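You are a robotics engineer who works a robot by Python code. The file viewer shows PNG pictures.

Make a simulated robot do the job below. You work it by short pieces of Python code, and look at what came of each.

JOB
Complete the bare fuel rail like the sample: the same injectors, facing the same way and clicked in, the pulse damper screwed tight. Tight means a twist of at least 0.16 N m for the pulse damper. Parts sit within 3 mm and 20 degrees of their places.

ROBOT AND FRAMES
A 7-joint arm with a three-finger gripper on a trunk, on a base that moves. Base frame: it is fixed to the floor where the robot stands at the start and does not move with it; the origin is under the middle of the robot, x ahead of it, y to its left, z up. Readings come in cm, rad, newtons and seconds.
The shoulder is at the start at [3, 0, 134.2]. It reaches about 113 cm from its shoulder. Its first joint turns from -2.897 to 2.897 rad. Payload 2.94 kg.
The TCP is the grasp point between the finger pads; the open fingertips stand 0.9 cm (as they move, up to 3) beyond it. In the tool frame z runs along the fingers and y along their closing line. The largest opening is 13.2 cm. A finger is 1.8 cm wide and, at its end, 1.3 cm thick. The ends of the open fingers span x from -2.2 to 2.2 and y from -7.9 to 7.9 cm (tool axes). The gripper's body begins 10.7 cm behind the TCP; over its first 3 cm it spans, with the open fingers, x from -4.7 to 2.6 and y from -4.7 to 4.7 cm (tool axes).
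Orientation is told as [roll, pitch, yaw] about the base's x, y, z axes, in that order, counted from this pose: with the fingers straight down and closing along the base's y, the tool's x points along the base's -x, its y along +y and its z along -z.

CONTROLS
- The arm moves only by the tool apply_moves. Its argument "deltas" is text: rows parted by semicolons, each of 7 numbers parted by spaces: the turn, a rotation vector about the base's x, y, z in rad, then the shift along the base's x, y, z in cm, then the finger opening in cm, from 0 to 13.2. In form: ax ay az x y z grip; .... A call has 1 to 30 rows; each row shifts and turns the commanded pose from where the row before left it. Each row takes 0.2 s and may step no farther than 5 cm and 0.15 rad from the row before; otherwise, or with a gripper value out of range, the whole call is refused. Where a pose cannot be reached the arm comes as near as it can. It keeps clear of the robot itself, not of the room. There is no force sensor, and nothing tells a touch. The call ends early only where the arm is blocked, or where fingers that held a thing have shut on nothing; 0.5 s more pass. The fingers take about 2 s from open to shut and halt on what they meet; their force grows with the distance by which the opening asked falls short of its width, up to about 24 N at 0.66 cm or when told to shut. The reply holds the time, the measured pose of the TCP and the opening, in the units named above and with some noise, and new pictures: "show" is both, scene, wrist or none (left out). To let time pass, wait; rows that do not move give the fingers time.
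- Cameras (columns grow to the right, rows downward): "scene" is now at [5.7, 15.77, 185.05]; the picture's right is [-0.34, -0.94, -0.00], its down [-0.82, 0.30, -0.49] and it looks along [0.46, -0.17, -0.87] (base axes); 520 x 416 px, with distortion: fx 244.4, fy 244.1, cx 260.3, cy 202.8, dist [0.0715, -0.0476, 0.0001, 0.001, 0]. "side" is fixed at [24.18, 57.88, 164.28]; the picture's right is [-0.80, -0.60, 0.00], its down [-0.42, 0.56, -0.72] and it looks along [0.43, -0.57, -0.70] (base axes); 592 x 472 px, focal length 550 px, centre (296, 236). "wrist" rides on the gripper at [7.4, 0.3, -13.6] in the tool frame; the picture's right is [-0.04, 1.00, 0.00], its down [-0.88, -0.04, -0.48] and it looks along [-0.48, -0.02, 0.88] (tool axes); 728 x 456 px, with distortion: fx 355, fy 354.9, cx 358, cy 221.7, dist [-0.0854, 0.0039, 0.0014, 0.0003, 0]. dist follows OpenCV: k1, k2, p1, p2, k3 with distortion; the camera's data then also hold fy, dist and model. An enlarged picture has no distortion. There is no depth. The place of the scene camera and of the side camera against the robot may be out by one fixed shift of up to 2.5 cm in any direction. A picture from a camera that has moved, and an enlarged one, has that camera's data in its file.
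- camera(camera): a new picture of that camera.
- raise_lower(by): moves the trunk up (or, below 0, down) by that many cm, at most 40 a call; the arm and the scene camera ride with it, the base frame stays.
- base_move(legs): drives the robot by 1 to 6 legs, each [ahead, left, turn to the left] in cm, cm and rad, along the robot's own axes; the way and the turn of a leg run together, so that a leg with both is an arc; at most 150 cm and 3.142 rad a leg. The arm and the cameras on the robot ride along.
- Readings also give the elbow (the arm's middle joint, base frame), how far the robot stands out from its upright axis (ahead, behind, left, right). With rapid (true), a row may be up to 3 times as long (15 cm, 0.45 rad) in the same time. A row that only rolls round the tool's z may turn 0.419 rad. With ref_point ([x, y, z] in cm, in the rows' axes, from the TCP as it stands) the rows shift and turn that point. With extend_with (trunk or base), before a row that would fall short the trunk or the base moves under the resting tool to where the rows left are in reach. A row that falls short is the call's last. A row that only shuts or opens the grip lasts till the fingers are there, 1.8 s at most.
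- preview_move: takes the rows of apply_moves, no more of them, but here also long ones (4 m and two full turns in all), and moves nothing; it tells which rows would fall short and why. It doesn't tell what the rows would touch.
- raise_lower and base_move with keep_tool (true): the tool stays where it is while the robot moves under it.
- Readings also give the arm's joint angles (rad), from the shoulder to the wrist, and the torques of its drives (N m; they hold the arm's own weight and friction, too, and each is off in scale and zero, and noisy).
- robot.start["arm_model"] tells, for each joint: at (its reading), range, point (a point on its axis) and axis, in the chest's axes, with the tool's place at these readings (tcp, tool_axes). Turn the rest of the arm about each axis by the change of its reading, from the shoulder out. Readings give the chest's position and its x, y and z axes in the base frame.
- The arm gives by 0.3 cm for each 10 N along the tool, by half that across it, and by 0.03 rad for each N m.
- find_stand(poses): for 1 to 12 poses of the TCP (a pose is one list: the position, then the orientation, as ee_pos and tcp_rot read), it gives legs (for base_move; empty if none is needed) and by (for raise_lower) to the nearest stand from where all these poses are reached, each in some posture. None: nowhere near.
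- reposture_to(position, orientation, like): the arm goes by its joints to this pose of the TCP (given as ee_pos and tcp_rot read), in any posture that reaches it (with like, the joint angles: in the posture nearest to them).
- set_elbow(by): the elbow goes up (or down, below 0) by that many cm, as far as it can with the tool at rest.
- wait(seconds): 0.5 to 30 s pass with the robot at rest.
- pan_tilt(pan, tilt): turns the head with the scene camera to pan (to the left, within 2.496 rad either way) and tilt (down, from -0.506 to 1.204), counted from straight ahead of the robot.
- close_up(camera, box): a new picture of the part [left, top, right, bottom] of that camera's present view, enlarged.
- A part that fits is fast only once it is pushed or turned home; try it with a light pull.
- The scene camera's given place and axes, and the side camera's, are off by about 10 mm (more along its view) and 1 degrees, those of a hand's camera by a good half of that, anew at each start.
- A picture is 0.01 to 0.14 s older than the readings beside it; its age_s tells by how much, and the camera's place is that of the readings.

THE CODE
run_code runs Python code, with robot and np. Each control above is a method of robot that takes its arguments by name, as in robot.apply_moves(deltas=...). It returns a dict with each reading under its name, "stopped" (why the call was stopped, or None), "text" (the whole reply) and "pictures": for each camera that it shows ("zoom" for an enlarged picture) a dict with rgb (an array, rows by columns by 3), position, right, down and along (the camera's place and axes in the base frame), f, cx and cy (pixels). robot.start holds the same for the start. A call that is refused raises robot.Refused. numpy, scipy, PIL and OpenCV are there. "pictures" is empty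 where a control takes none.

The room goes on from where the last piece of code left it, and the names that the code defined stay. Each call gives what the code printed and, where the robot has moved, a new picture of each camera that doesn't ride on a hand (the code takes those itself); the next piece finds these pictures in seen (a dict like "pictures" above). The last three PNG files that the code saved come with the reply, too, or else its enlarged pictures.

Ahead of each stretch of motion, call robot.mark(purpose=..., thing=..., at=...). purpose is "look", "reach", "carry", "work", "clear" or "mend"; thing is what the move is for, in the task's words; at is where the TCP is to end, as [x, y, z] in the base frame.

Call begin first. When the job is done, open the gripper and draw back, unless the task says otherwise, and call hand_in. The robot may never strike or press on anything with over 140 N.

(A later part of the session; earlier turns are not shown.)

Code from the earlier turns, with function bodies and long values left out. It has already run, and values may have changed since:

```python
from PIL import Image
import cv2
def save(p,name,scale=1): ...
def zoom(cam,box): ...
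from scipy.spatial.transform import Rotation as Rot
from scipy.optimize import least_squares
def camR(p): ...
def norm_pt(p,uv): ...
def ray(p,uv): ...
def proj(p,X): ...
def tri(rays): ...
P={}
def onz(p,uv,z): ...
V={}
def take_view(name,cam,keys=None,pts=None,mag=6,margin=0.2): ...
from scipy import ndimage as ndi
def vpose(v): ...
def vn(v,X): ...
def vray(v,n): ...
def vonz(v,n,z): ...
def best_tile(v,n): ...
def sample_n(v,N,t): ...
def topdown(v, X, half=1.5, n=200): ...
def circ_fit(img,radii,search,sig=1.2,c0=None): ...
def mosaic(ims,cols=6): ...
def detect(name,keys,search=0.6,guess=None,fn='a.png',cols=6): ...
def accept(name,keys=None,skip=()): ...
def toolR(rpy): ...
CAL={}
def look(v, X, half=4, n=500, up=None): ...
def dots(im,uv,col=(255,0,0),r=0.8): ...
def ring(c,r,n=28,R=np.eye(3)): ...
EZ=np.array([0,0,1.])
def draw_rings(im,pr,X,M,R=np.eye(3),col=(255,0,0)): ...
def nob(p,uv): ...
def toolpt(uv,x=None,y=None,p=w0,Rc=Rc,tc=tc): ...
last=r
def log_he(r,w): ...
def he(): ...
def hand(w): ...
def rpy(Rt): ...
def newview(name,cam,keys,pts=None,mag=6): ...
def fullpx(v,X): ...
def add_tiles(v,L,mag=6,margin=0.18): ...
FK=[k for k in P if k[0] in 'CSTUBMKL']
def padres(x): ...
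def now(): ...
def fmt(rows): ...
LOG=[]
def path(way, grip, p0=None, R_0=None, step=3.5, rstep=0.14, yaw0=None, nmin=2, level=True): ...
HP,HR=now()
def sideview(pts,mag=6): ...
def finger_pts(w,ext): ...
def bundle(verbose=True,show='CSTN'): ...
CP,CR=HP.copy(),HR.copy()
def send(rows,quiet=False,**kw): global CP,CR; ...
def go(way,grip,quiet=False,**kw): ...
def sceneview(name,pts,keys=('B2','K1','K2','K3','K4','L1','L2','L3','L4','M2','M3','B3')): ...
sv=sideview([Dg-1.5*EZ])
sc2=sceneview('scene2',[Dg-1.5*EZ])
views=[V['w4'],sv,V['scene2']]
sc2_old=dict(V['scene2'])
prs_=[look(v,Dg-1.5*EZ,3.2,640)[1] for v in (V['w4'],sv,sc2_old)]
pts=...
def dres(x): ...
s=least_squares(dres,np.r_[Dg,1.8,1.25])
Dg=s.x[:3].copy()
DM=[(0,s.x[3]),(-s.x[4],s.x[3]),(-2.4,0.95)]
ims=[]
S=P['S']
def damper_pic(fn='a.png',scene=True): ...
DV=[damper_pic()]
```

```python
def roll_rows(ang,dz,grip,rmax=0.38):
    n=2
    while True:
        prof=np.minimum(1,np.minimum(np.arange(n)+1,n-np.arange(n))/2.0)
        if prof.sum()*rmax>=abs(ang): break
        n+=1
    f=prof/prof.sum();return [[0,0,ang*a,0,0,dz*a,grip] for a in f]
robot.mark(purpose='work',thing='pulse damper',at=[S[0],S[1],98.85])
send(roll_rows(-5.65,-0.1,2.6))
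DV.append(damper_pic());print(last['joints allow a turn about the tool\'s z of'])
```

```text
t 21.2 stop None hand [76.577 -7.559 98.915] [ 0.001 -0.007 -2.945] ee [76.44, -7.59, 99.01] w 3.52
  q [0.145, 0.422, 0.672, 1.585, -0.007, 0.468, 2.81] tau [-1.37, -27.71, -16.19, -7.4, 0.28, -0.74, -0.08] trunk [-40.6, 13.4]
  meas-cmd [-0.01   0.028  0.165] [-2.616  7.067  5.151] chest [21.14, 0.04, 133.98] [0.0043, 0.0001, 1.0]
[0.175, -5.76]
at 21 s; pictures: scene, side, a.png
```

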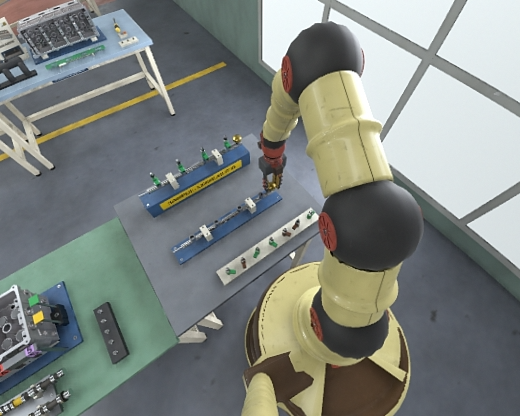

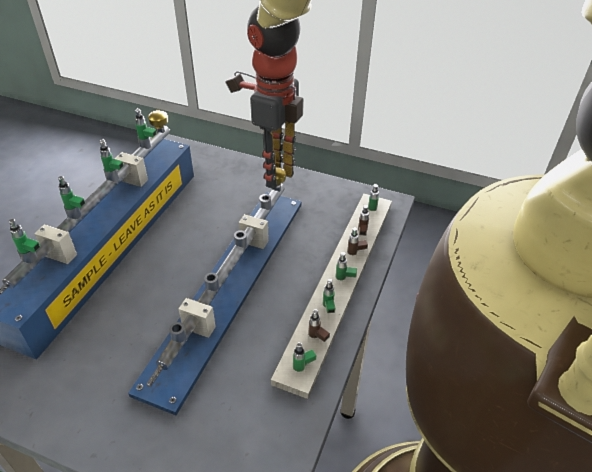

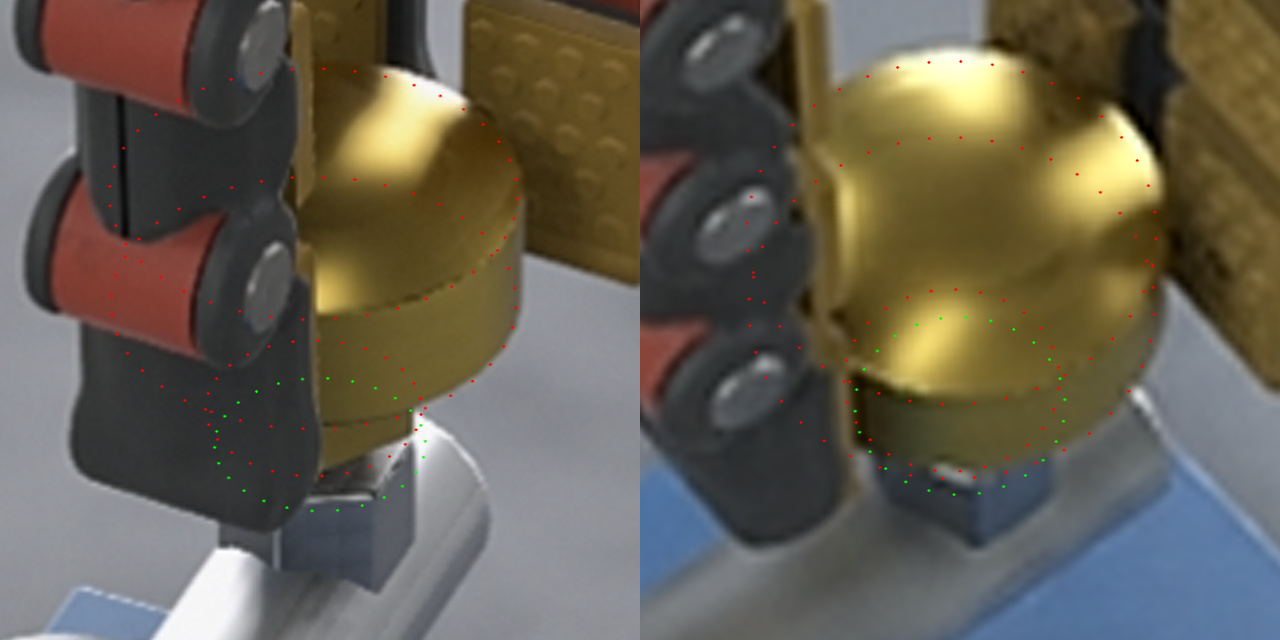

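```python
def regrip(zc=98.95,ang=5.65):
    rows=[[0,0,0,0,0,0,4.7]]+roll_rows(ang,zc-CP[2],4.7,0.41)+[[0,0,0,0,0,0,2.6]]
    return send(rows)
robot.mark(purpose='work',thing='pulse damper',at=[S[0],S[1],98.77])
regrip();DV.append(damper_pic('a.png',False))
send(roll_rows(-5.65,-0.2,2.6));DV.append(damper_pic('b.png',False))
save(np.hstack([np.array(Image.open(f)) for f in('a.png','b.png')]),'c.png')
import os;os.remove('a.png');os.remove('b.png')
```

```text
t 26.8 stop None hand [76.658 -7.566 98.705] [ 0.004 -0.008  2.702] ee [76.58, -7.65, 98.84] w 3.52
  q [0.145, 0.417, 0.681, 1.58, -0.003, 0.468, -2.843] tau [-0.72, -29.32, -17.07, -7.8, -0.02, 0.17, -0.12] trunk [-40.6, 13.4]
  meas-cmd [ 0.071  0.022 -0.245] [-0.666  8.709  2.187] chest [21.24, -0.01, 134.09] [0.0052, 0.0004, 1.0]
t 30.4 stop None hand [76.696 -7.409 98.717] [ 0.005 -0.006 -2.947] ee [76.46, -7.55, 98.8] w 3.52
  q [0.143, 0.412, 0.693, 1.573, -0.014, 0.464, 2.82] tau [-1.81, -29.22, -18.06, -8.22, 0.3, -0.06, -0.14] trunk [-40.6, 13.4]
  meas-cmd [ 0.109  0.179 -0.033] [-5.798  5.523  3.269] chest [21.21, -0.06, 134.09] [0.005, 0.0, 1.0]
at 30 s; pictures: scene, side, c.png
```

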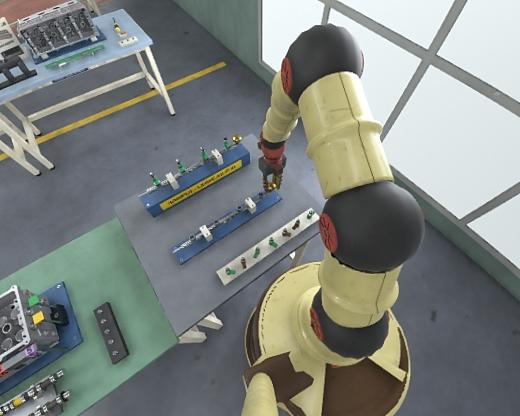

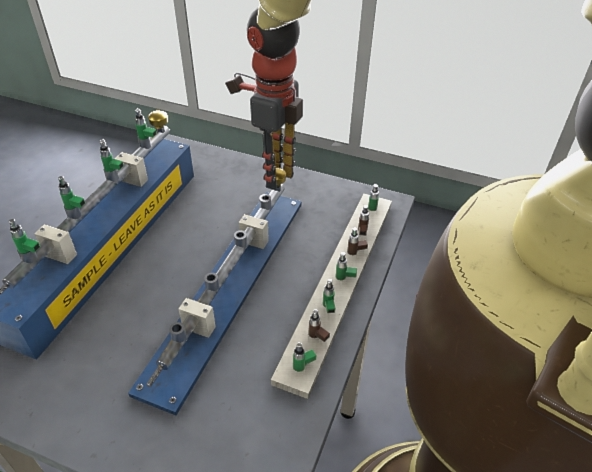

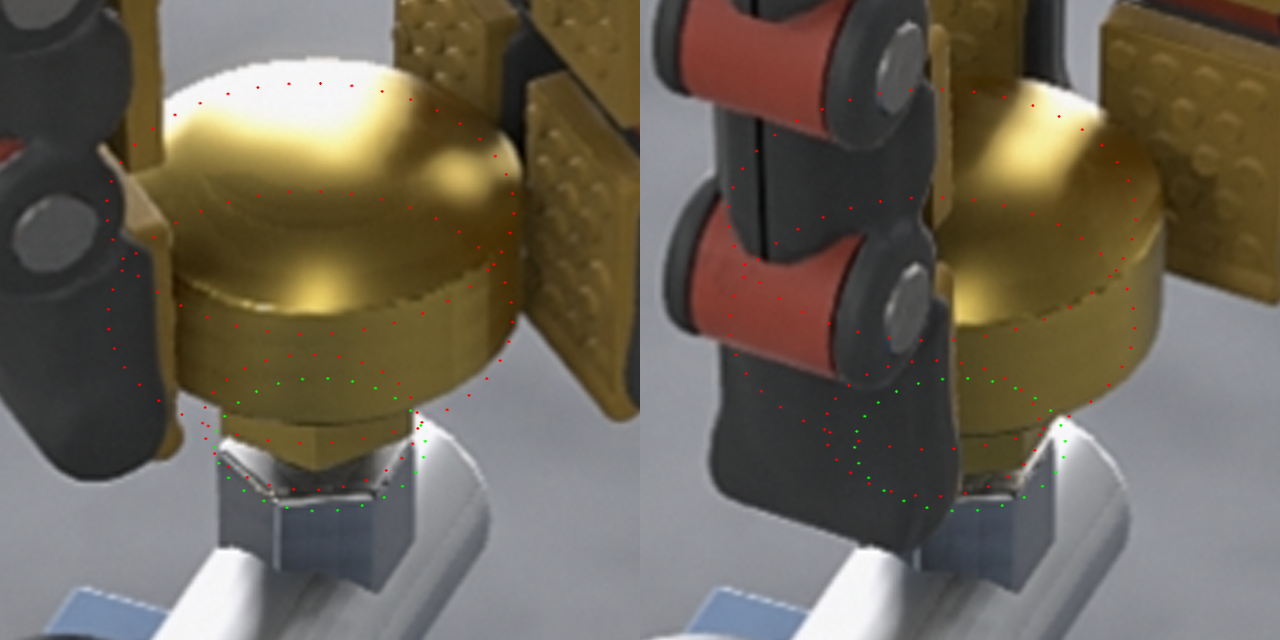

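```python
def rim_z(v,C,a0=5,a1=50,zr=(1.2,2.6)):
    t=vpose(v)[1];az=np.arctan2(t[1]-C[1],t[0]-C[0])+np.radians(np.linspace(a0,a1,40));zs=np.arange(-1.2,zr[1],0.005)
    G=np.stack([C[0]+1.79*np.cos(az)[None]+0*zs[:,None],C[1]+1.79*np.sin(az)[None]+0*zs[:,None],C[2]+zs[:,None]+0*az[None]],-1)
    im=sample_n(v,vn(v,G.reshape(-1,3)).reshape(len(zs),-1,2),best_tile(v,vn(v,C+EZ)[0])).astype(float).mean(2)
    pr=np.median(np.log(im+5),1);return zs,pr
import PIL.ImageDraw
def rimtop(v,C):
    zs,pr=rim_z(v,C);g=ndi.gaussian_filter1d(pr,5,order=2);m=(zs>1.3);return zs[m][np.argmax(g[m])],zs,pr
ims=[]
off=np.mean([P['L%d'%i]-P['K%d'%i] for i in range(1,5)],0);SS=P['S']+off
for v,C in [(d,S) for d in DV]+[(V['side'],SS)]:
    z,zs,pr=rimtop(v,C);print(round(z,3))
    im,prj=look(v,C+0.6*EZ,2.4,400);draw_rings(im,prj,C+z*EZ,DM);ims.append(im)
save(mosaic(ims,3),'a.png')
```

```text
2.255
2.125
2.155
1.96
1.62
at 30 s; pictures: a.png
```

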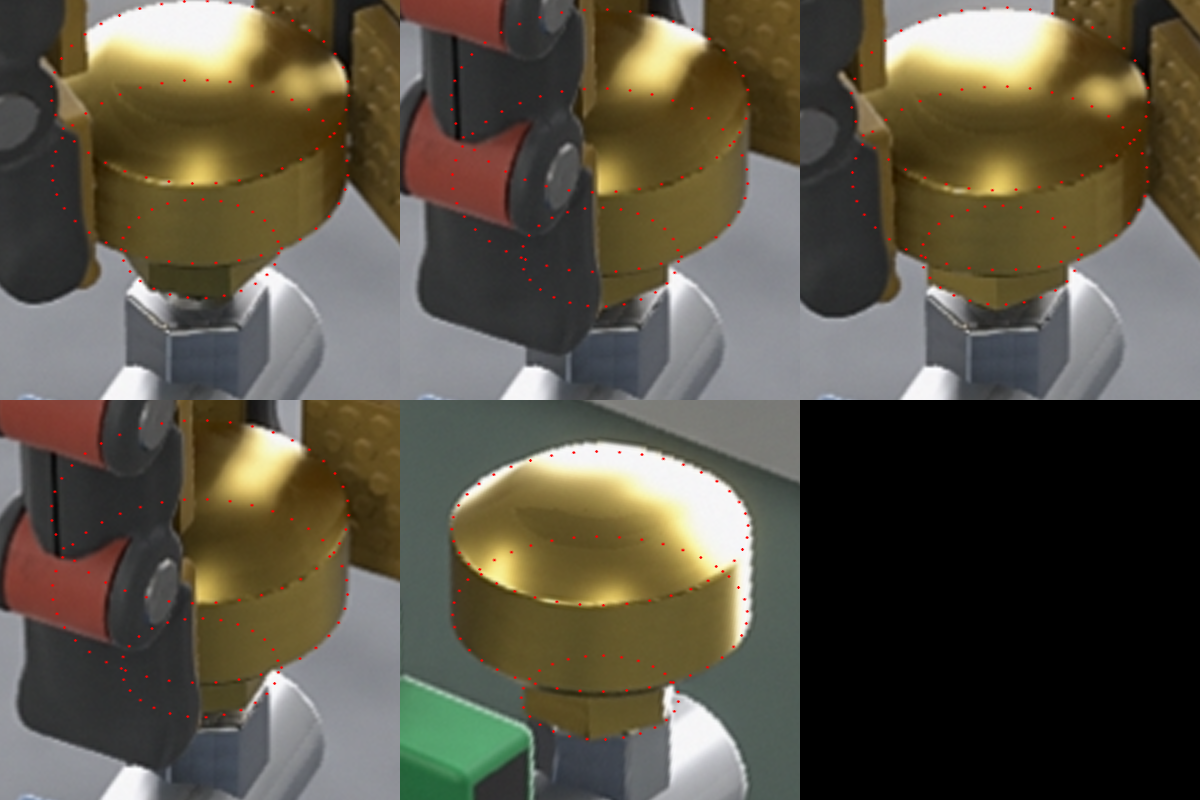

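```python
def regrip(zc=98.95,ang=5.65,g=3.15):
    rows=[[0,0,0,0,0,0,4.7]]+roll_rows(ang,zc-CP[2],4.7,0.41)+[[0,0,0,0,0,0,g]]
    return send(rows)
def dshow(vs):
    ims=[]
    for v in vs:
        z,zs,pr=rimtop(v,S);print('rim',round(z,3))
        im,prj=look(v,S+0.6*EZ,2.4,560);draw_rings(im,prj,S+z*EZ,DM);ims.append(im)
    save(mosaic(ims,len(ims)),'a.png')
robot.mark(purpose='work',thing='pulse damper',at=[S[0],S[1],98.8])
regrip();DV.append(sideview([S+EZ]))
send(roll_rows(-5.65,-0.14,3.15));DV.append(sideview([S+EZ]))
dshow(DV[-2:])
```

```text
t 35.4 stop None hand [76.722 -7.612 98.687] [ 0.002 -0.006  2.701] ee [76.58, -7.6, 98.97] w 3.52
  q [0.147, 0.426, 0.667, 1.588, 0.003, 0.464, -2.85] tau [-0.98, -27.62, -16.95, -7.07, 0.08, 0.05, -0.15] trunk [-40.6, 13.4]
  meas-cmd [ 0.135 -0.024 -0.263] [1.208 6.598 0.896] chest [21.19, -0.01, 134.09] [0.0049, 0.0004, 1.0]
t 39.0 stop None hand [76.518 -7.605 98.743] [ 0.003  0.002 -2.949] ee [76.54, -7.58, 98.72] w 3.52
  q [0.145, 0.414, 0.682, 1.588, -0.003, 0.45, 2.808] tau [-1.88, -27.98, -16.18, -5.57, 0.13, 0.74, -0.05] trunk [-40.6, 13.4]
  meas-cmd [-0.069 -0.018 -0.067] [-2.926 -2.82   1.29 ] chest [21.36, 0.07, 133.97] [0.0056, -0.0001, 1.0]
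rim 2.32
rim 1.855
at 39 s; pictures: scene, side, a.png
```

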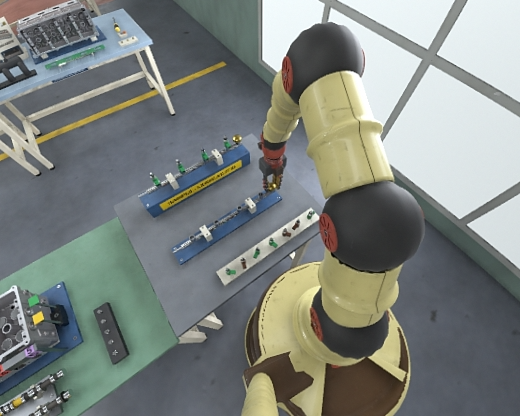

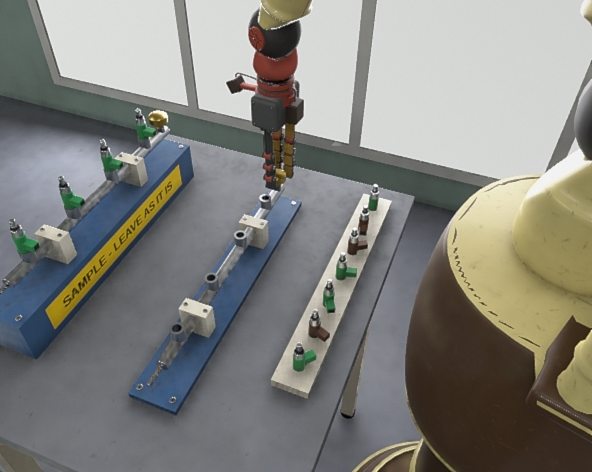

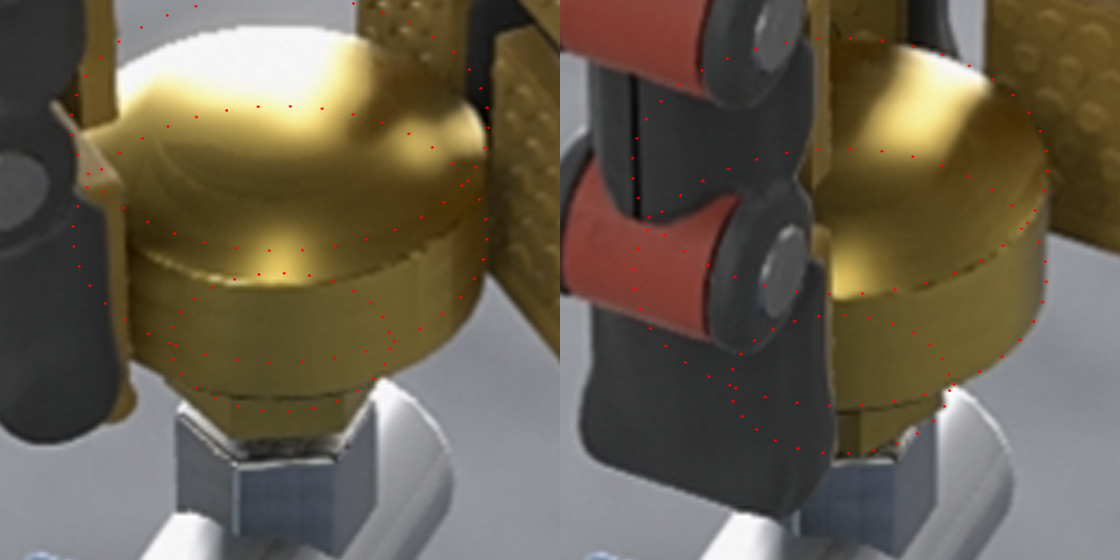

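```python
def rimtop(v,C):
    zs,pr=rim_z(v,C);g=ndi.gaussian_filter1d(pr,5,order=2);m=(zs>1.4)&(zs<1.95);return zs[m][np.argmax(g[m])],zs,pr
robot.mark(purpose='work',thing='pulse damper',at=[S[0],S[1],98.8])
regrip();DV.append(sideview([S+EZ]))
send(roll_rows(-5.65,-0.14,3.15));DV.append(sideview([S+EZ]))
dshow(DV[-2:])
```

```text
t 44.7 stop None hand [76.808 -7.509 98.894] [ 0.004 -0.007  2.703] ee [76.53, -7.7, 98.84] w 3.52
  q [0.147, 0.417, 0.681, 1.578, 0.0, 0.469, -2.845] tau [-0.04, -28.78, -17.43, -7.39, -0.16, 0.17, -0.01] trunk [-40.6, 13.4]
  meas-cmd [ 0.221  0.078 -0.056] [-0.761  8.663  2.527] chest [21.35, 0.11, 134.16] [0.0053, 0.0004, 1.0]
t 48.3 stop None hand [76.657 -7.593 98.683] [ 0.004 -0.005 -2.95 ] ee [76.49, -7.64, 98.71] w 3.52
  q [0.143, 0.407, 0.7, 1.574, -0.009, 0.457, 2.817] tau [-1.31, -28.53, -17.13, -6.33, 0.42, 0.64, -0.07] trunk [-40.6, 13.4]
  meas-cmd [ 0.07  -0.005 -0.127] [-5.134  3.696 -0.39 ] chest [21.39, -0.02, 134.04] [0.0055, -0.0001, 1.0]
rim 1.865
rim 1.7
at 48 s; pictures: scene, side, a.png
```

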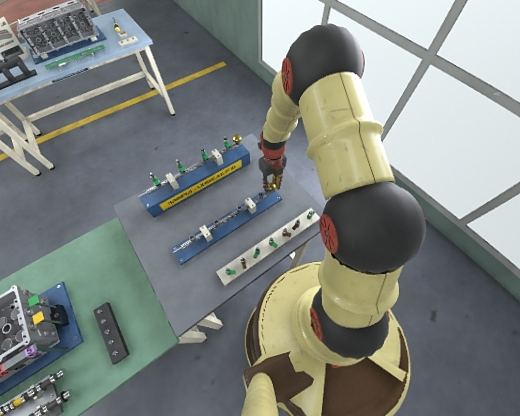

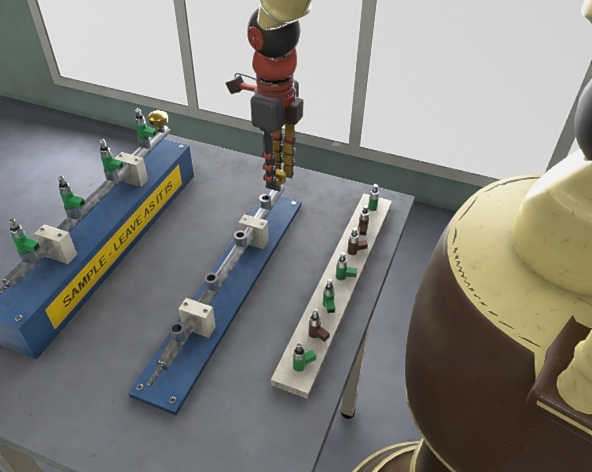

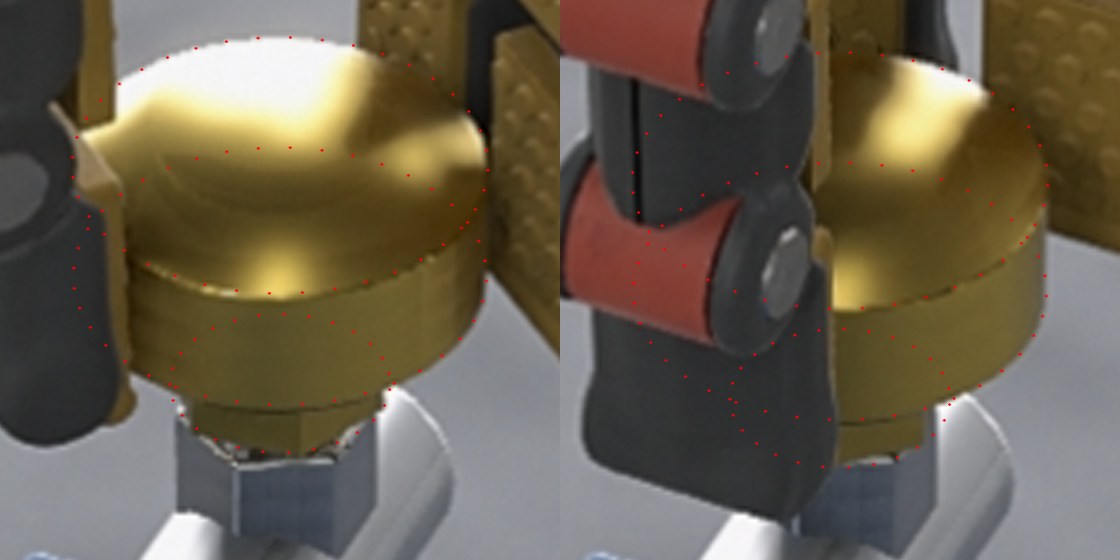

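```python
robot.mark(purpose='work',thing='pulse damper',at=[S[0],S[1],98.85])
tb=np.mean([l['joint torques'][6] for l in LOG]);print('baseline',tb,np.std([l['joint torques'][6] for l in LOG]))
regrip();DV.append(sideview([S+EZ]))
turned=0
for a in [2.0]+[0.6]*6:
    r=send(roll_rows(-a,-0.15*a/6.283,3.15) if a>1 else [[0,0,-a/2,0,0,-0.007,3.15]]*2,quiet=True);turned+=a
    tq=r['joint torques'][6]-tb;print(round(turned,2),'twist %.2f'%tq,'lag',np.round(Rot.from_matrix(HR@CR.T).as_rotvec()[2],4),r['width'])
    if abs(tq)>0.13 or r['stopped']: break
DV.append(sideview([S+EZ]));dshow(DV[-2:])
```

```text
baseline -0.08384615384615385 0.04515587729673591
t 53.8 stop None hand [76.61  -7.376 98.89 ] [-0.    -0.007  2.701] ee [76.48, -7.64, 98.92] w 3.52
  q [0.147, 0.422, 0.667, 1.592, 0.005, 0.461, -2.85] tau [-0.11, -29.47, -17.41, -6.84, 0.05, 0.13, -0.12] trunk [-40.6, 13.4]
  meas-cmd [ 0.023  0.212 -0.06 ] [3.253 5.928 1.209] chest [21.2, 0.12, 134.1] [0.0052, 0.0004, 1.0]
2.0 twist 0.04 lag -0.0023 3.52
2.6 twist 0.27 lag 0.007 3.52
rim 1.74
rim 1.9
at 56 s; pictures: scene, side, a.png
```

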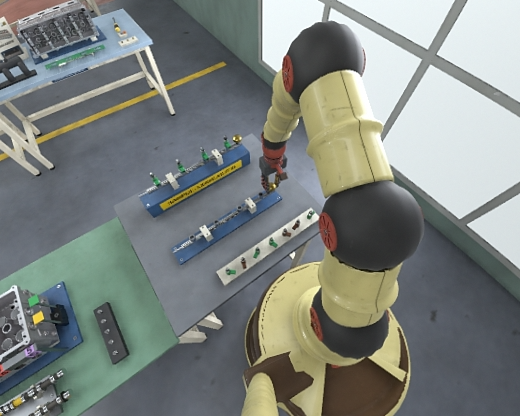

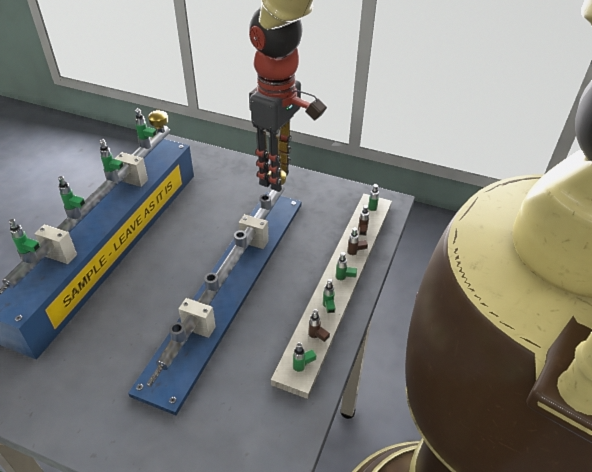

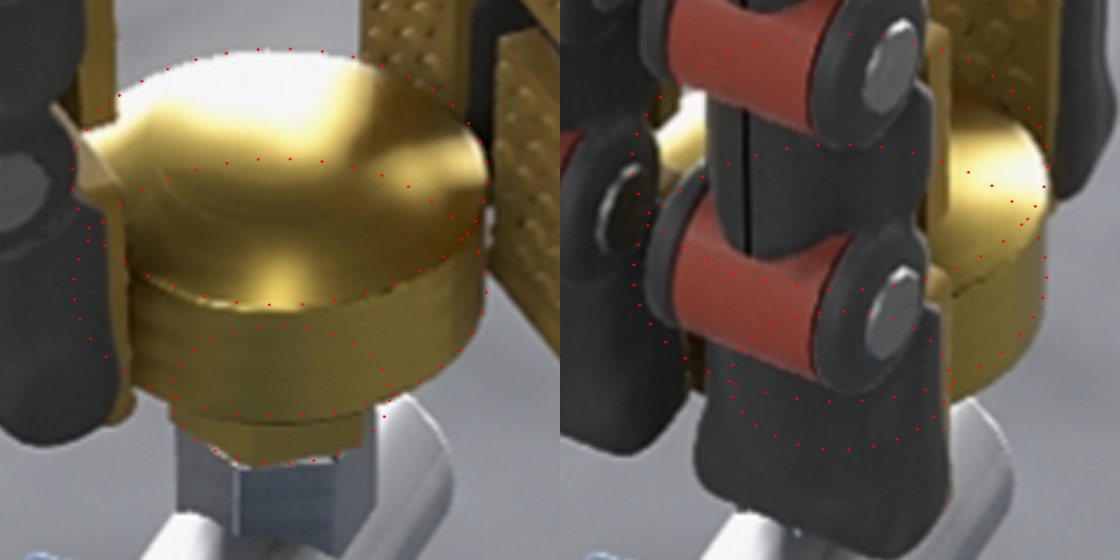

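```python
def twist(n=2):
    L=[last['joint torques'][6]-tb]
    for i in range(n): L.append(robot.wait(seconds=0.5)['joint torques'][6]-tb)
    return np.array(L)
print('before',twist(1))
robot.mark(purpose='work',thing='pulse damper',at=[S[0],S[1],98.85])
send([[0,0,-0.06,0,0,0,3.15]]*2);print('after',twist(2))
```

```text
before [0.274 0.134]
t 58.0 stop None hand [76.564 -7.595 98.724] [ 0.002 -0.007 -0.016] ee [76.59, -7.6, 98.87] w 3.52
  q [0.147, 0.419, 0.67, 1.597, 0.005, 0.443, -0.133] tau [-2.78, -28.49, -16.1, -5.42, 0.4, 0.64, 0.01] trunk [-40.6, 13.4]
  meas-cmd [-0.023 -0.007 -0.164] [ 1.601 -7.402  4.048] chest [21.21, 0.05, 134.16] [0.0052, -0.0002, 1.0]
after [0.094 0.114 0.074]
at 59 s; pictures: scene, side
```

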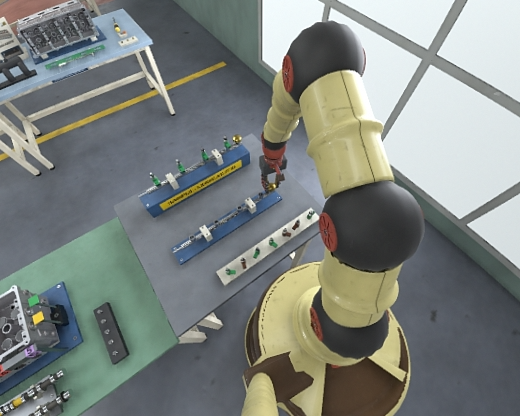

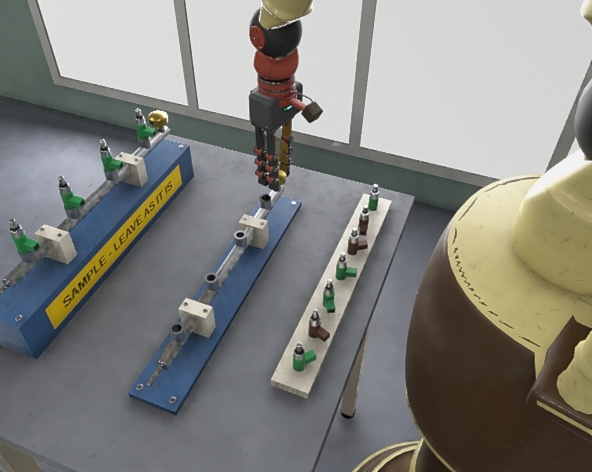

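```python
def wz():
    v=newview('tmp','wrist',[],[S+1.6*EZ],mag=4);return v['tiles'][0]['rgb']
def scz():
    v=newview('tmp','scene',[],[S+EZ]);v['pose']=posefn(v,CAL,V['scene2']['d']);return look(v,S+0.6*EZ,2.6,456)[0]
A=[np.hstack([wz()[:440],scz()[:440]])]
robot.mark(purpose='work',thing='pulse damper',at=[S[0],S[1],98.85])
first=True
for i in range(3):
    rows=([[0,0,0,0,0,0,2.6]] if first else [])+[[0,0,-0.1,0,0,0,2.6]]*2;first=False
    r=send(rows,quiet=True);tq=r['joint torques'][6]-tb
    print('twist %.2f'%tq,'lag',np.round(Rot.from_matrix(HR@CR.T).as_rotvec()[2],4),round(r['tcp_rot'][2]-rpy(CR)[2],4),r['width'],r['joint torques'])
    if tq>0.3: break
A.append(np.hstack([wz()[:440],scz()[:440]]));m=min(a.shape[1] for a in A);save(np.vstack([a[:,:m] for a in A]),'a.png')
```

```text
twist 0.26 lag 0.0106 0.011 3.52 [-2.13, -28.36, -16.56, -6.62, 0.55, 0.49, 0.18]
twist 0.26 lag 0.0098 0.007 3.52 [-1.61, -28.55, -16.83, -6.65, 0.68, 0.19, 0.18]
twist 0.52 lag 0.0141 0.014 3.52 [-0.08, -28.41, -17.07, -7.06, 0.35, 0.34, 0.44]
at 62 s; pictures: scene, side, a.png
```

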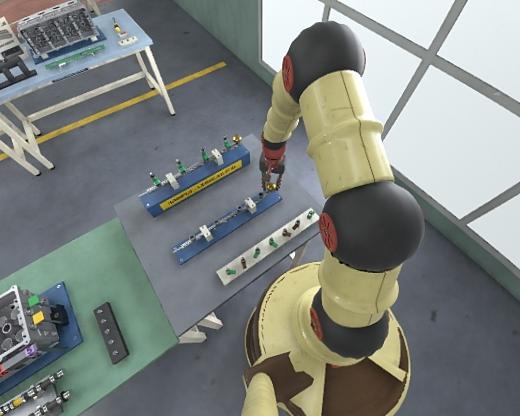

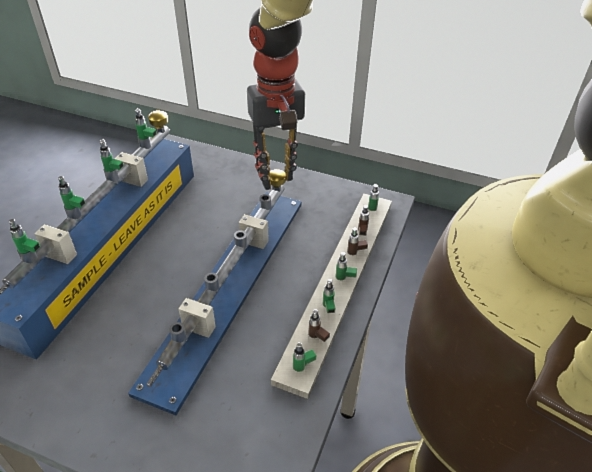

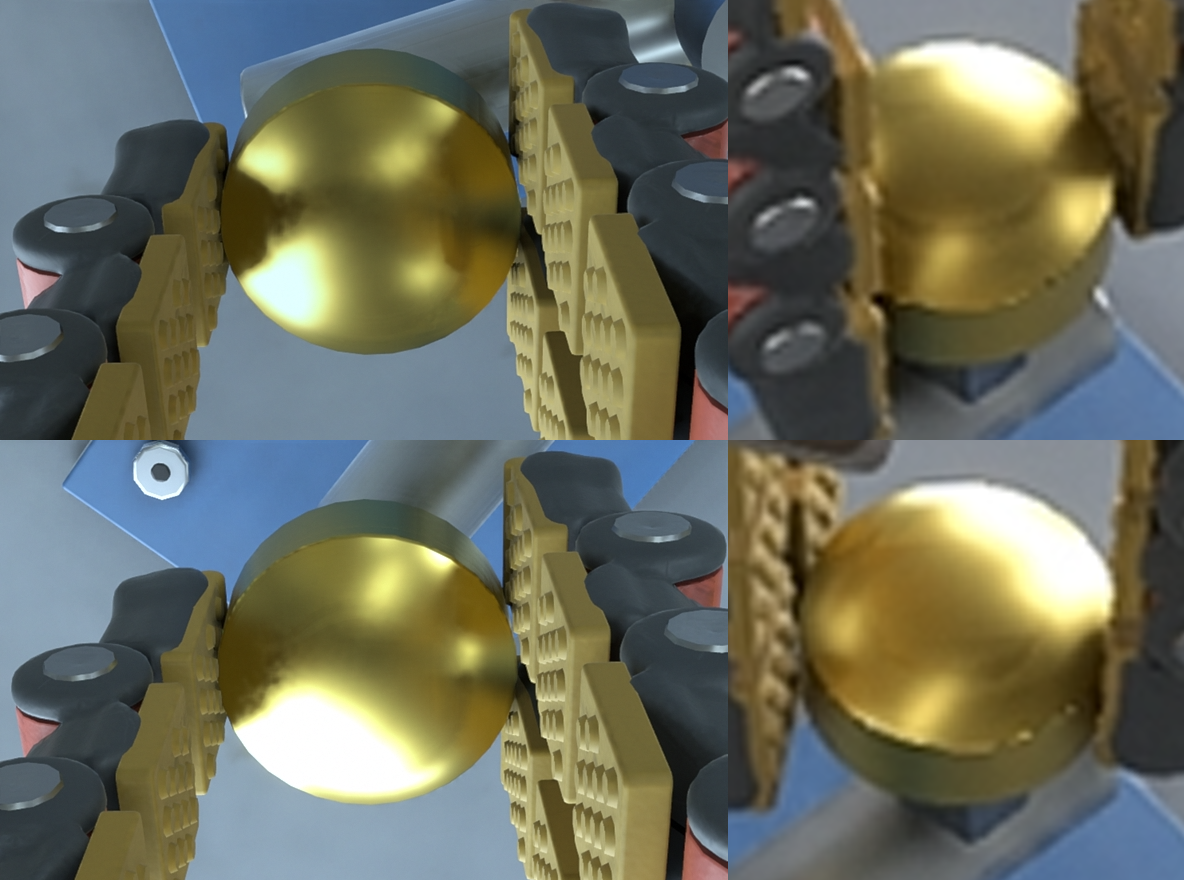

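```python
DV.append(sideview([S+EZ]))
ims=[]
for v,C in ((DV[-1],S),(V['side'],SS)):
    im,prj=look(v,C+0.3*EZ,2.4,560);draw_rings(im,prj,C+1.62*EZ,DM);ims.append(im);print(rimtop(v,C)[0])
save(mosaic(ims,2),'a.png')
ims=[]
for n in ('scene1','side'):
  for k in ('T1','T3','T4','T7','U1','U2','U3','U4'):
    X=P[k]-4.3*EZ;im=topdown(V[n],X,3.4,340).copy();dots(im,[(169.5,169.5)],r=2);cv2.putText(im,k+' '+n,(3,15),0,0.5,(255,0,0),1);ims.append(im)
save(mosaic(ims[:8],4),'b.png');save(mosaic(ims[8:],4),'c.png')
```

```text
1.6399999999999395
1.61999999999994
at 62 s; pictures: a.png, b.png, c.png
```

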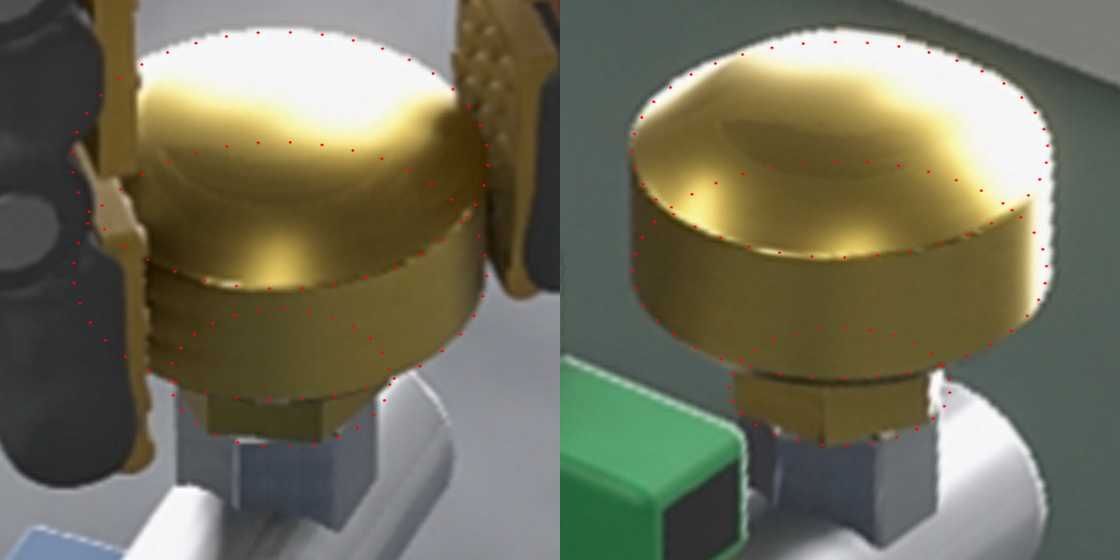

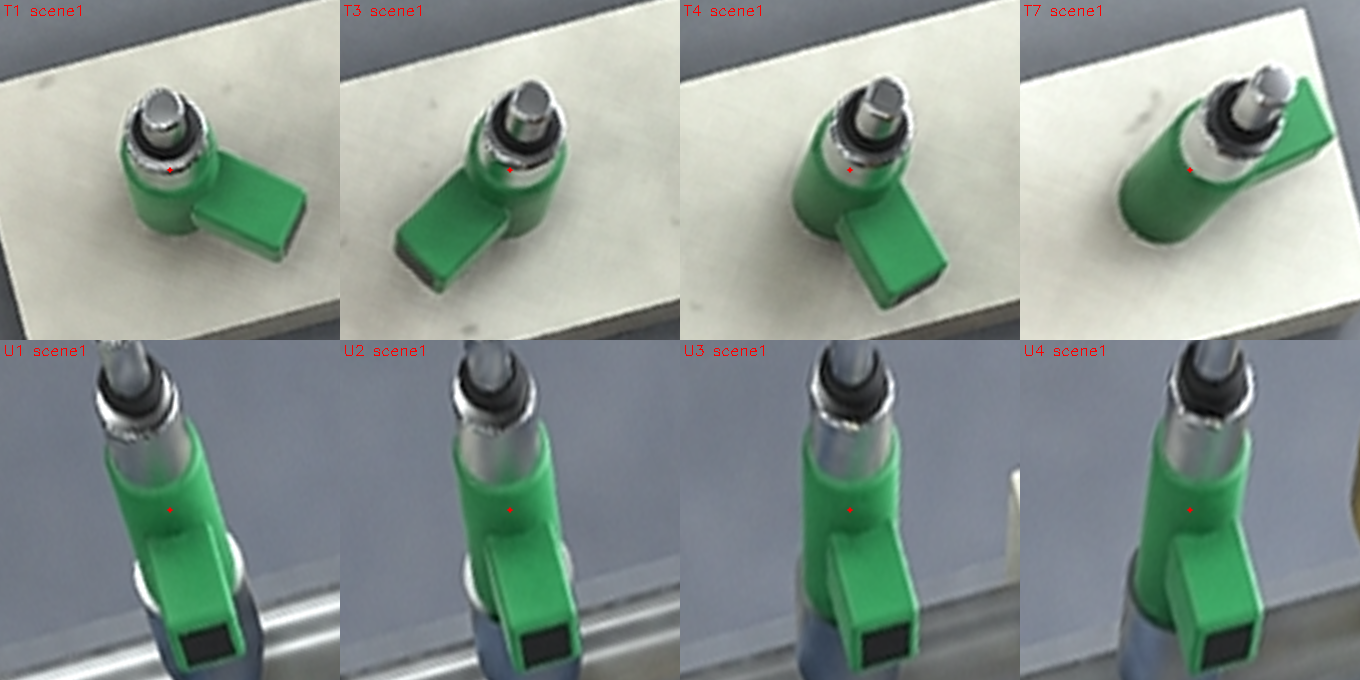

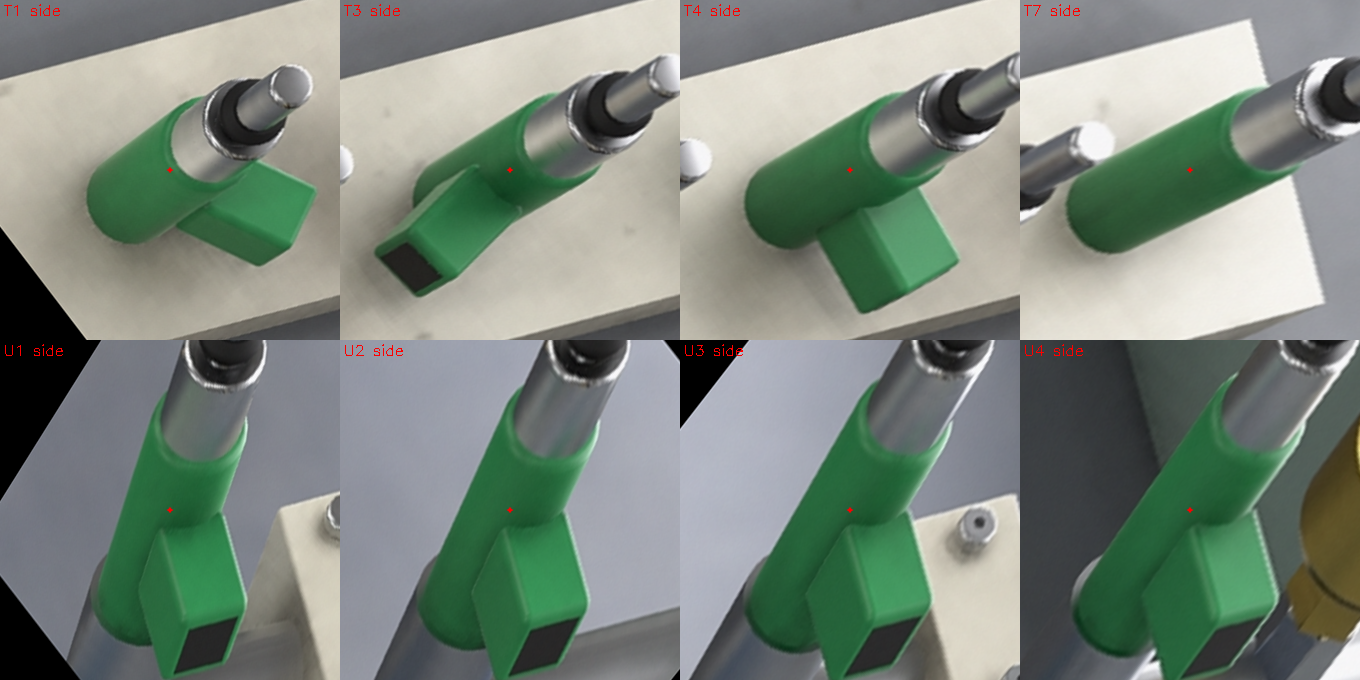

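```python
TY=dict(T1=1.12,T3=-0.79,T4=0.525,T7=2.05)
d=P['C1']-P['C4'];YAW=np.arctan2(d[1],d[0])-np.pi/2;print(YAW,CP,rpy(CR))
T=P['T3'];ZG=T[2]-5.85+0.9+2.85;print('grasp z',ZG)
way=[(CP[0]-0.1,CP[1]+0.05,102,rpy(CR)[2]),(66,0,104,-0.7),(T[0]+1.2,T[1]-0.7,102,TY['T3']),(T[0],T[1],99.3,TY['T3'])]
rows=[[0,0,0,0,0,0,4.6]]+path(way,4.6,p0=CP,R_0=CR,step=3.2)
print(robot.preview_move(deltas=fmt(rows+[[0,0,0,0,0,ZG-99.3,4.6]]))['text'])
# torso outline check
for uv in [(406,360),(412,300),(440,235),(415,410)]:
    o,dd=vray(V['side'],nob(V['side']['full'],uv));c=np.array([21.0,0.0]);s_=(c-o[:2])@dd[:2]/(dd[:2]@dd[:2]);X=o+s_*dd;print('torso r',np.linalg.norm(X[:2]-c).round(1),'z',X[2].round(1))
for k in TY:
    c=P[k][:2]-10.5*np.array([np.cos(TY[k]),np.sin(TY[k])]);print(k,'camera edge from axis',np.linalg.norm(c-[21,0]).round(1))
```

```text
0.2654614077518127 [76.587 -7.588 98.888] [ 0.    0.   -0.62]
grasp z 93.06403978043389
every row is in reach
torso r 19.1 z 84.5
torso r 20.5 z 100.1
torso r 19.1 z 113.3
torso r 15.2 z 68.5
T1 camera edge from axis 27.3
T3 camera edge from axis 29.5
T4 camera edge from axis 26.3
T7 camera edge from axis 52.8
at 62 s; pictures: scene, side
```

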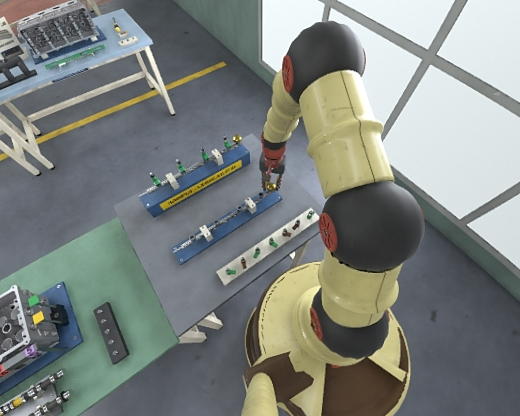

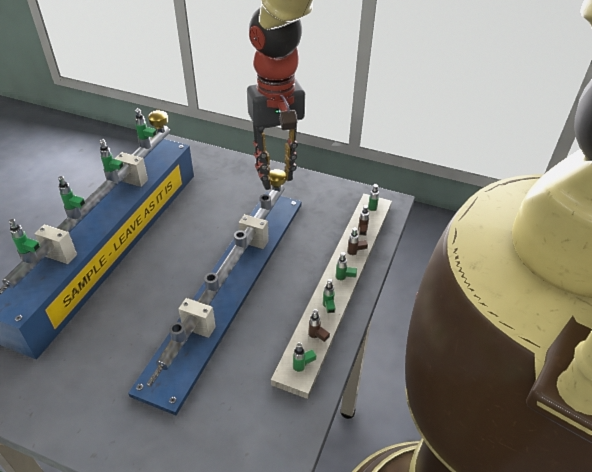

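```python
robot.mark(purpose='clear',thing='pulse damper',at=[CP[0],CP[1],102])
send([[0,0,0,0,0,0,4.6],[0,0,0,0,0,1.2,4.6],[0,0,0,0,0,1.9,4.6]])
robot.mark(purpose='reach',thing='green injector',at=[T[0],T[1],ZG])
go([(67,-1.2,103.5,-0.69),(T[0]+1.5,T[1]-0.9,101.8,TY['T3']),(T[0],T[1],99.3,TY['T3'])],3.8,step=3.5)
newview('w5','wrist',FK,[T-3*EZ],mag=4);detect('w5',FK,0.5,None,'b.png',7);save(V['w5']['full'],'a.png',1.5)
```

```text
t 63.8 stop None hand [ 76.502  -7.485 101.888] [-0.    -0.005 -0.616] ee [76.51, -7.5, 102.07] w 4.6
  q [0.145, 0.365, 0.651, 1.623, -0.002, 0.492, 0.475] tau [-1.34, -27.52, -18.16, -7.96, 0.13, 0.11, 0.01] trunk [-40.6, 13.4]
  meas-cmd [-0.085  0.103 -0.101] [-3.224 -3.949  4.258] chest [21.23, -0.05, 134.2] [0.0047, 0.0004, 1.0]
t 67.0 stop None hand [54.287  6.899 99.225] [ 0.004 -0.002 -0.785] ee [54.35, 6.81, 99.11] w 3.8
  q [-0.218, 0.072, 0.855, 2.098, -0.007, 0.11, 1.012] tau [-1.15, -17.35, -12.39, -3.34, 0.03, -0.06, -0.04] trunk [-40.6, 13.4]
  meas-cmd [ 0.047  0.073 -0.075] [ 0.879 -4.072  4.984] chest [21.0, 0.16, 134.27] [0.0032, 0.0015, 1.0]
at 67 s; pictures: scene, side, b.png, a.png
```

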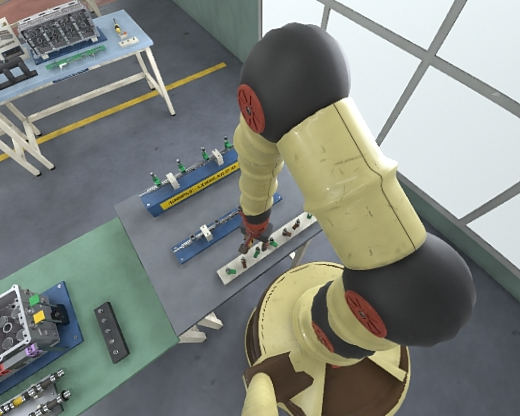

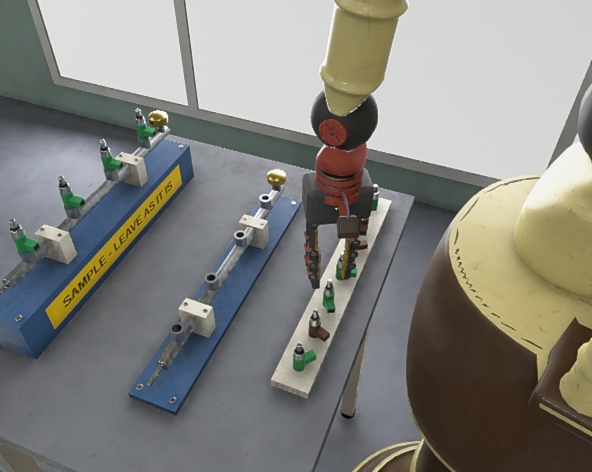

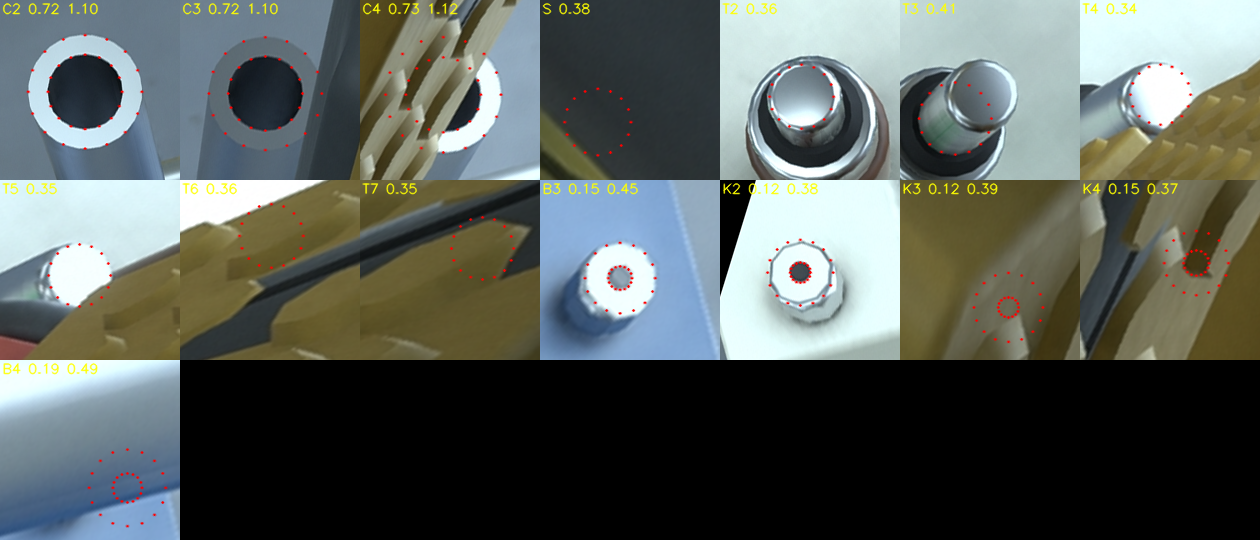

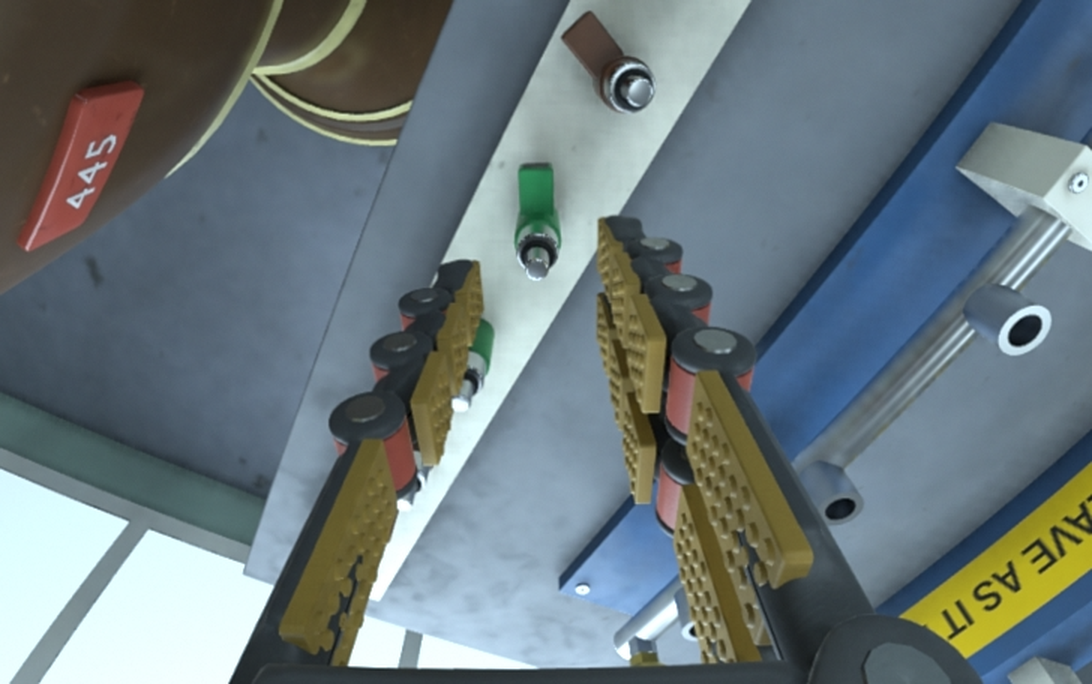

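```python
accept('w5',['C2','C3','T2','T4','T5','B3','K2']);detect('w5',['T3'],0.15,None,'b.png');accept('w5')
WSG=[0.002]*3+[0.09]*3
bundle(show='CT')
def truehand(v):
    p,Rt=hand(v['full']);d=v['d'];return p+d[3:],Rot.from_rotvec(d[:3]).as_matrix()@Rt
p,Rt=truehand(V['w5']);print('true',p,rpy(Rt),'cmd',CP,p-CP)
p4,R4=truehand(V['w4']);print('w4 true-cmd',p4-[l for l in LOG if 'cp' in l][2]['cp'])
INJ=[(0,0.36),(-1.6,0.8),(-2.75,0.92),(-5.85,0.92)]
def injR(yaw): return Rot.from_euler('z',yaw+np.pi).as_matrix()
def draw_inj(im,pr,X,R,col=(255,0,0)):
    draw_rings(im,pr,X,INJ,R,col);L=[]
    for z in (-4.1,-5.2):
        L+=[[x,y,z] for x in np.linspace(0.7,2.7,9) for y in(-.62,.62)]+[[2.7,y,z] for y in np.linspace(-.62,.62,6)]
    dots(im,pr(X+np.array(L)@R.T),col)
ims=[]
for v in (V['w5'],V['side']):
    im,pr=look(v,P['T3']-3.5*EZ,3.6,640);draw_inj(im,pr,P['T3'],injR(TY['T3']));ims.append(im)
save(mosaic(ims,2),'a.png')
```

```text
cost 45.5 361 {'open': 0.895, 'w6': 2.987}
side [ 2.822 -7.814 10.757] [0.231 1.042 1.806] sd [0.001 0.002 0.001 0.179 0.111 0.18 ]
wrist [9.955 7.659 9.187] [ 0.05  -0.019  0.474] sd [0.001 0.001 0.002 0.029 0.032 0.049]
tool pts [0.025 0.033 0.065 0.011 0.027 0.047 0.058 0.027 0.053 0.01  0.029 0.036 0.033 0.052]
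side 30 rms 0.020 max T2 0.038 d [-0.  0.  0.] [ 0. -0. -0.]
scene0 29 rms 0.031 max S 0.087 d [1.113 0.541 0.381] [ 0.014 -0.151 -0.008]
w0 11 rms 0.022 max T3 0.044 d [-0.313 -0.872  0.496] [ 0.03  -0.096 -0.047]
scene1 28 rms 0.022 max S 0.068 d [-0.273 -0.091 -0.666] [-0.022  0.081 -0.032]
w1 11 rms 0.012 max T7 0.026 d [1.217 0.944 1.127] [-0.062  0.099  0.065]
w2 9 rms 0.008 max S 0.022 d [-0.03  -0.34  -0.628] [ 0.019 -0.011  0.002]
w3 2 rms 0.005 max D 0.007 d [ 0.123  0.195 -0.127] [-0.012 -0.022 -0.042]
w4 12 rms 0.011 max T3 0.027 d [ 1.356 -0.321  0.042] [0.005 0.014 0.007]
scene2 12 rms 0.012 max M3 0.022 d [ 0.038 -0.027 -0.314] [-0.015  0.041 -0.035]
w5 8 rms 0.015 max T3 0.035 d [-1.068 -0.697  0.065] [ 0.044 -0.047 -0.006]
C1 [66.818 28.547 95.557] [0.08  0.079 0.079]
C2 [69.619 18.22  95.557] [0.066 0.064 0.079]
C3 [72.424  7.893 95.557] [0.055 0.052 0.079]
C4 [75.217 -2.435 95.561] [0.049 0.045 0.079]
T1 [50.882 19.644 95.154] [0.079 0.08  0.081]
T2 [52.577 13.256 95.149] [0.067 0.068 0.081]
T3 [54.242  6.857 95.161] [0.06  0.061 0.08 ]
T4 [55.929  0.448 95.158] [0.054 0.056 0.08 ]
T5 [57.611 -5.915 95.155] [0.051 0.054 0.08 ]
T6 [ 59.284 -12.294  95.158] [0.053 0.056 0.081]
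T7 [ 60.953 -18.665  95.156] [0.053 0.055 0.08 ]
true [54.331  6.852 99.219] [ 0.003 -0.003 -0.785] cmd [54.24   6.826 99.3  ] [ 0.091  0.025 -0.081]
w4 true-cmd [-0.041 -0.027  0.038]
at 67 s; pictures: b.png, a.png
```

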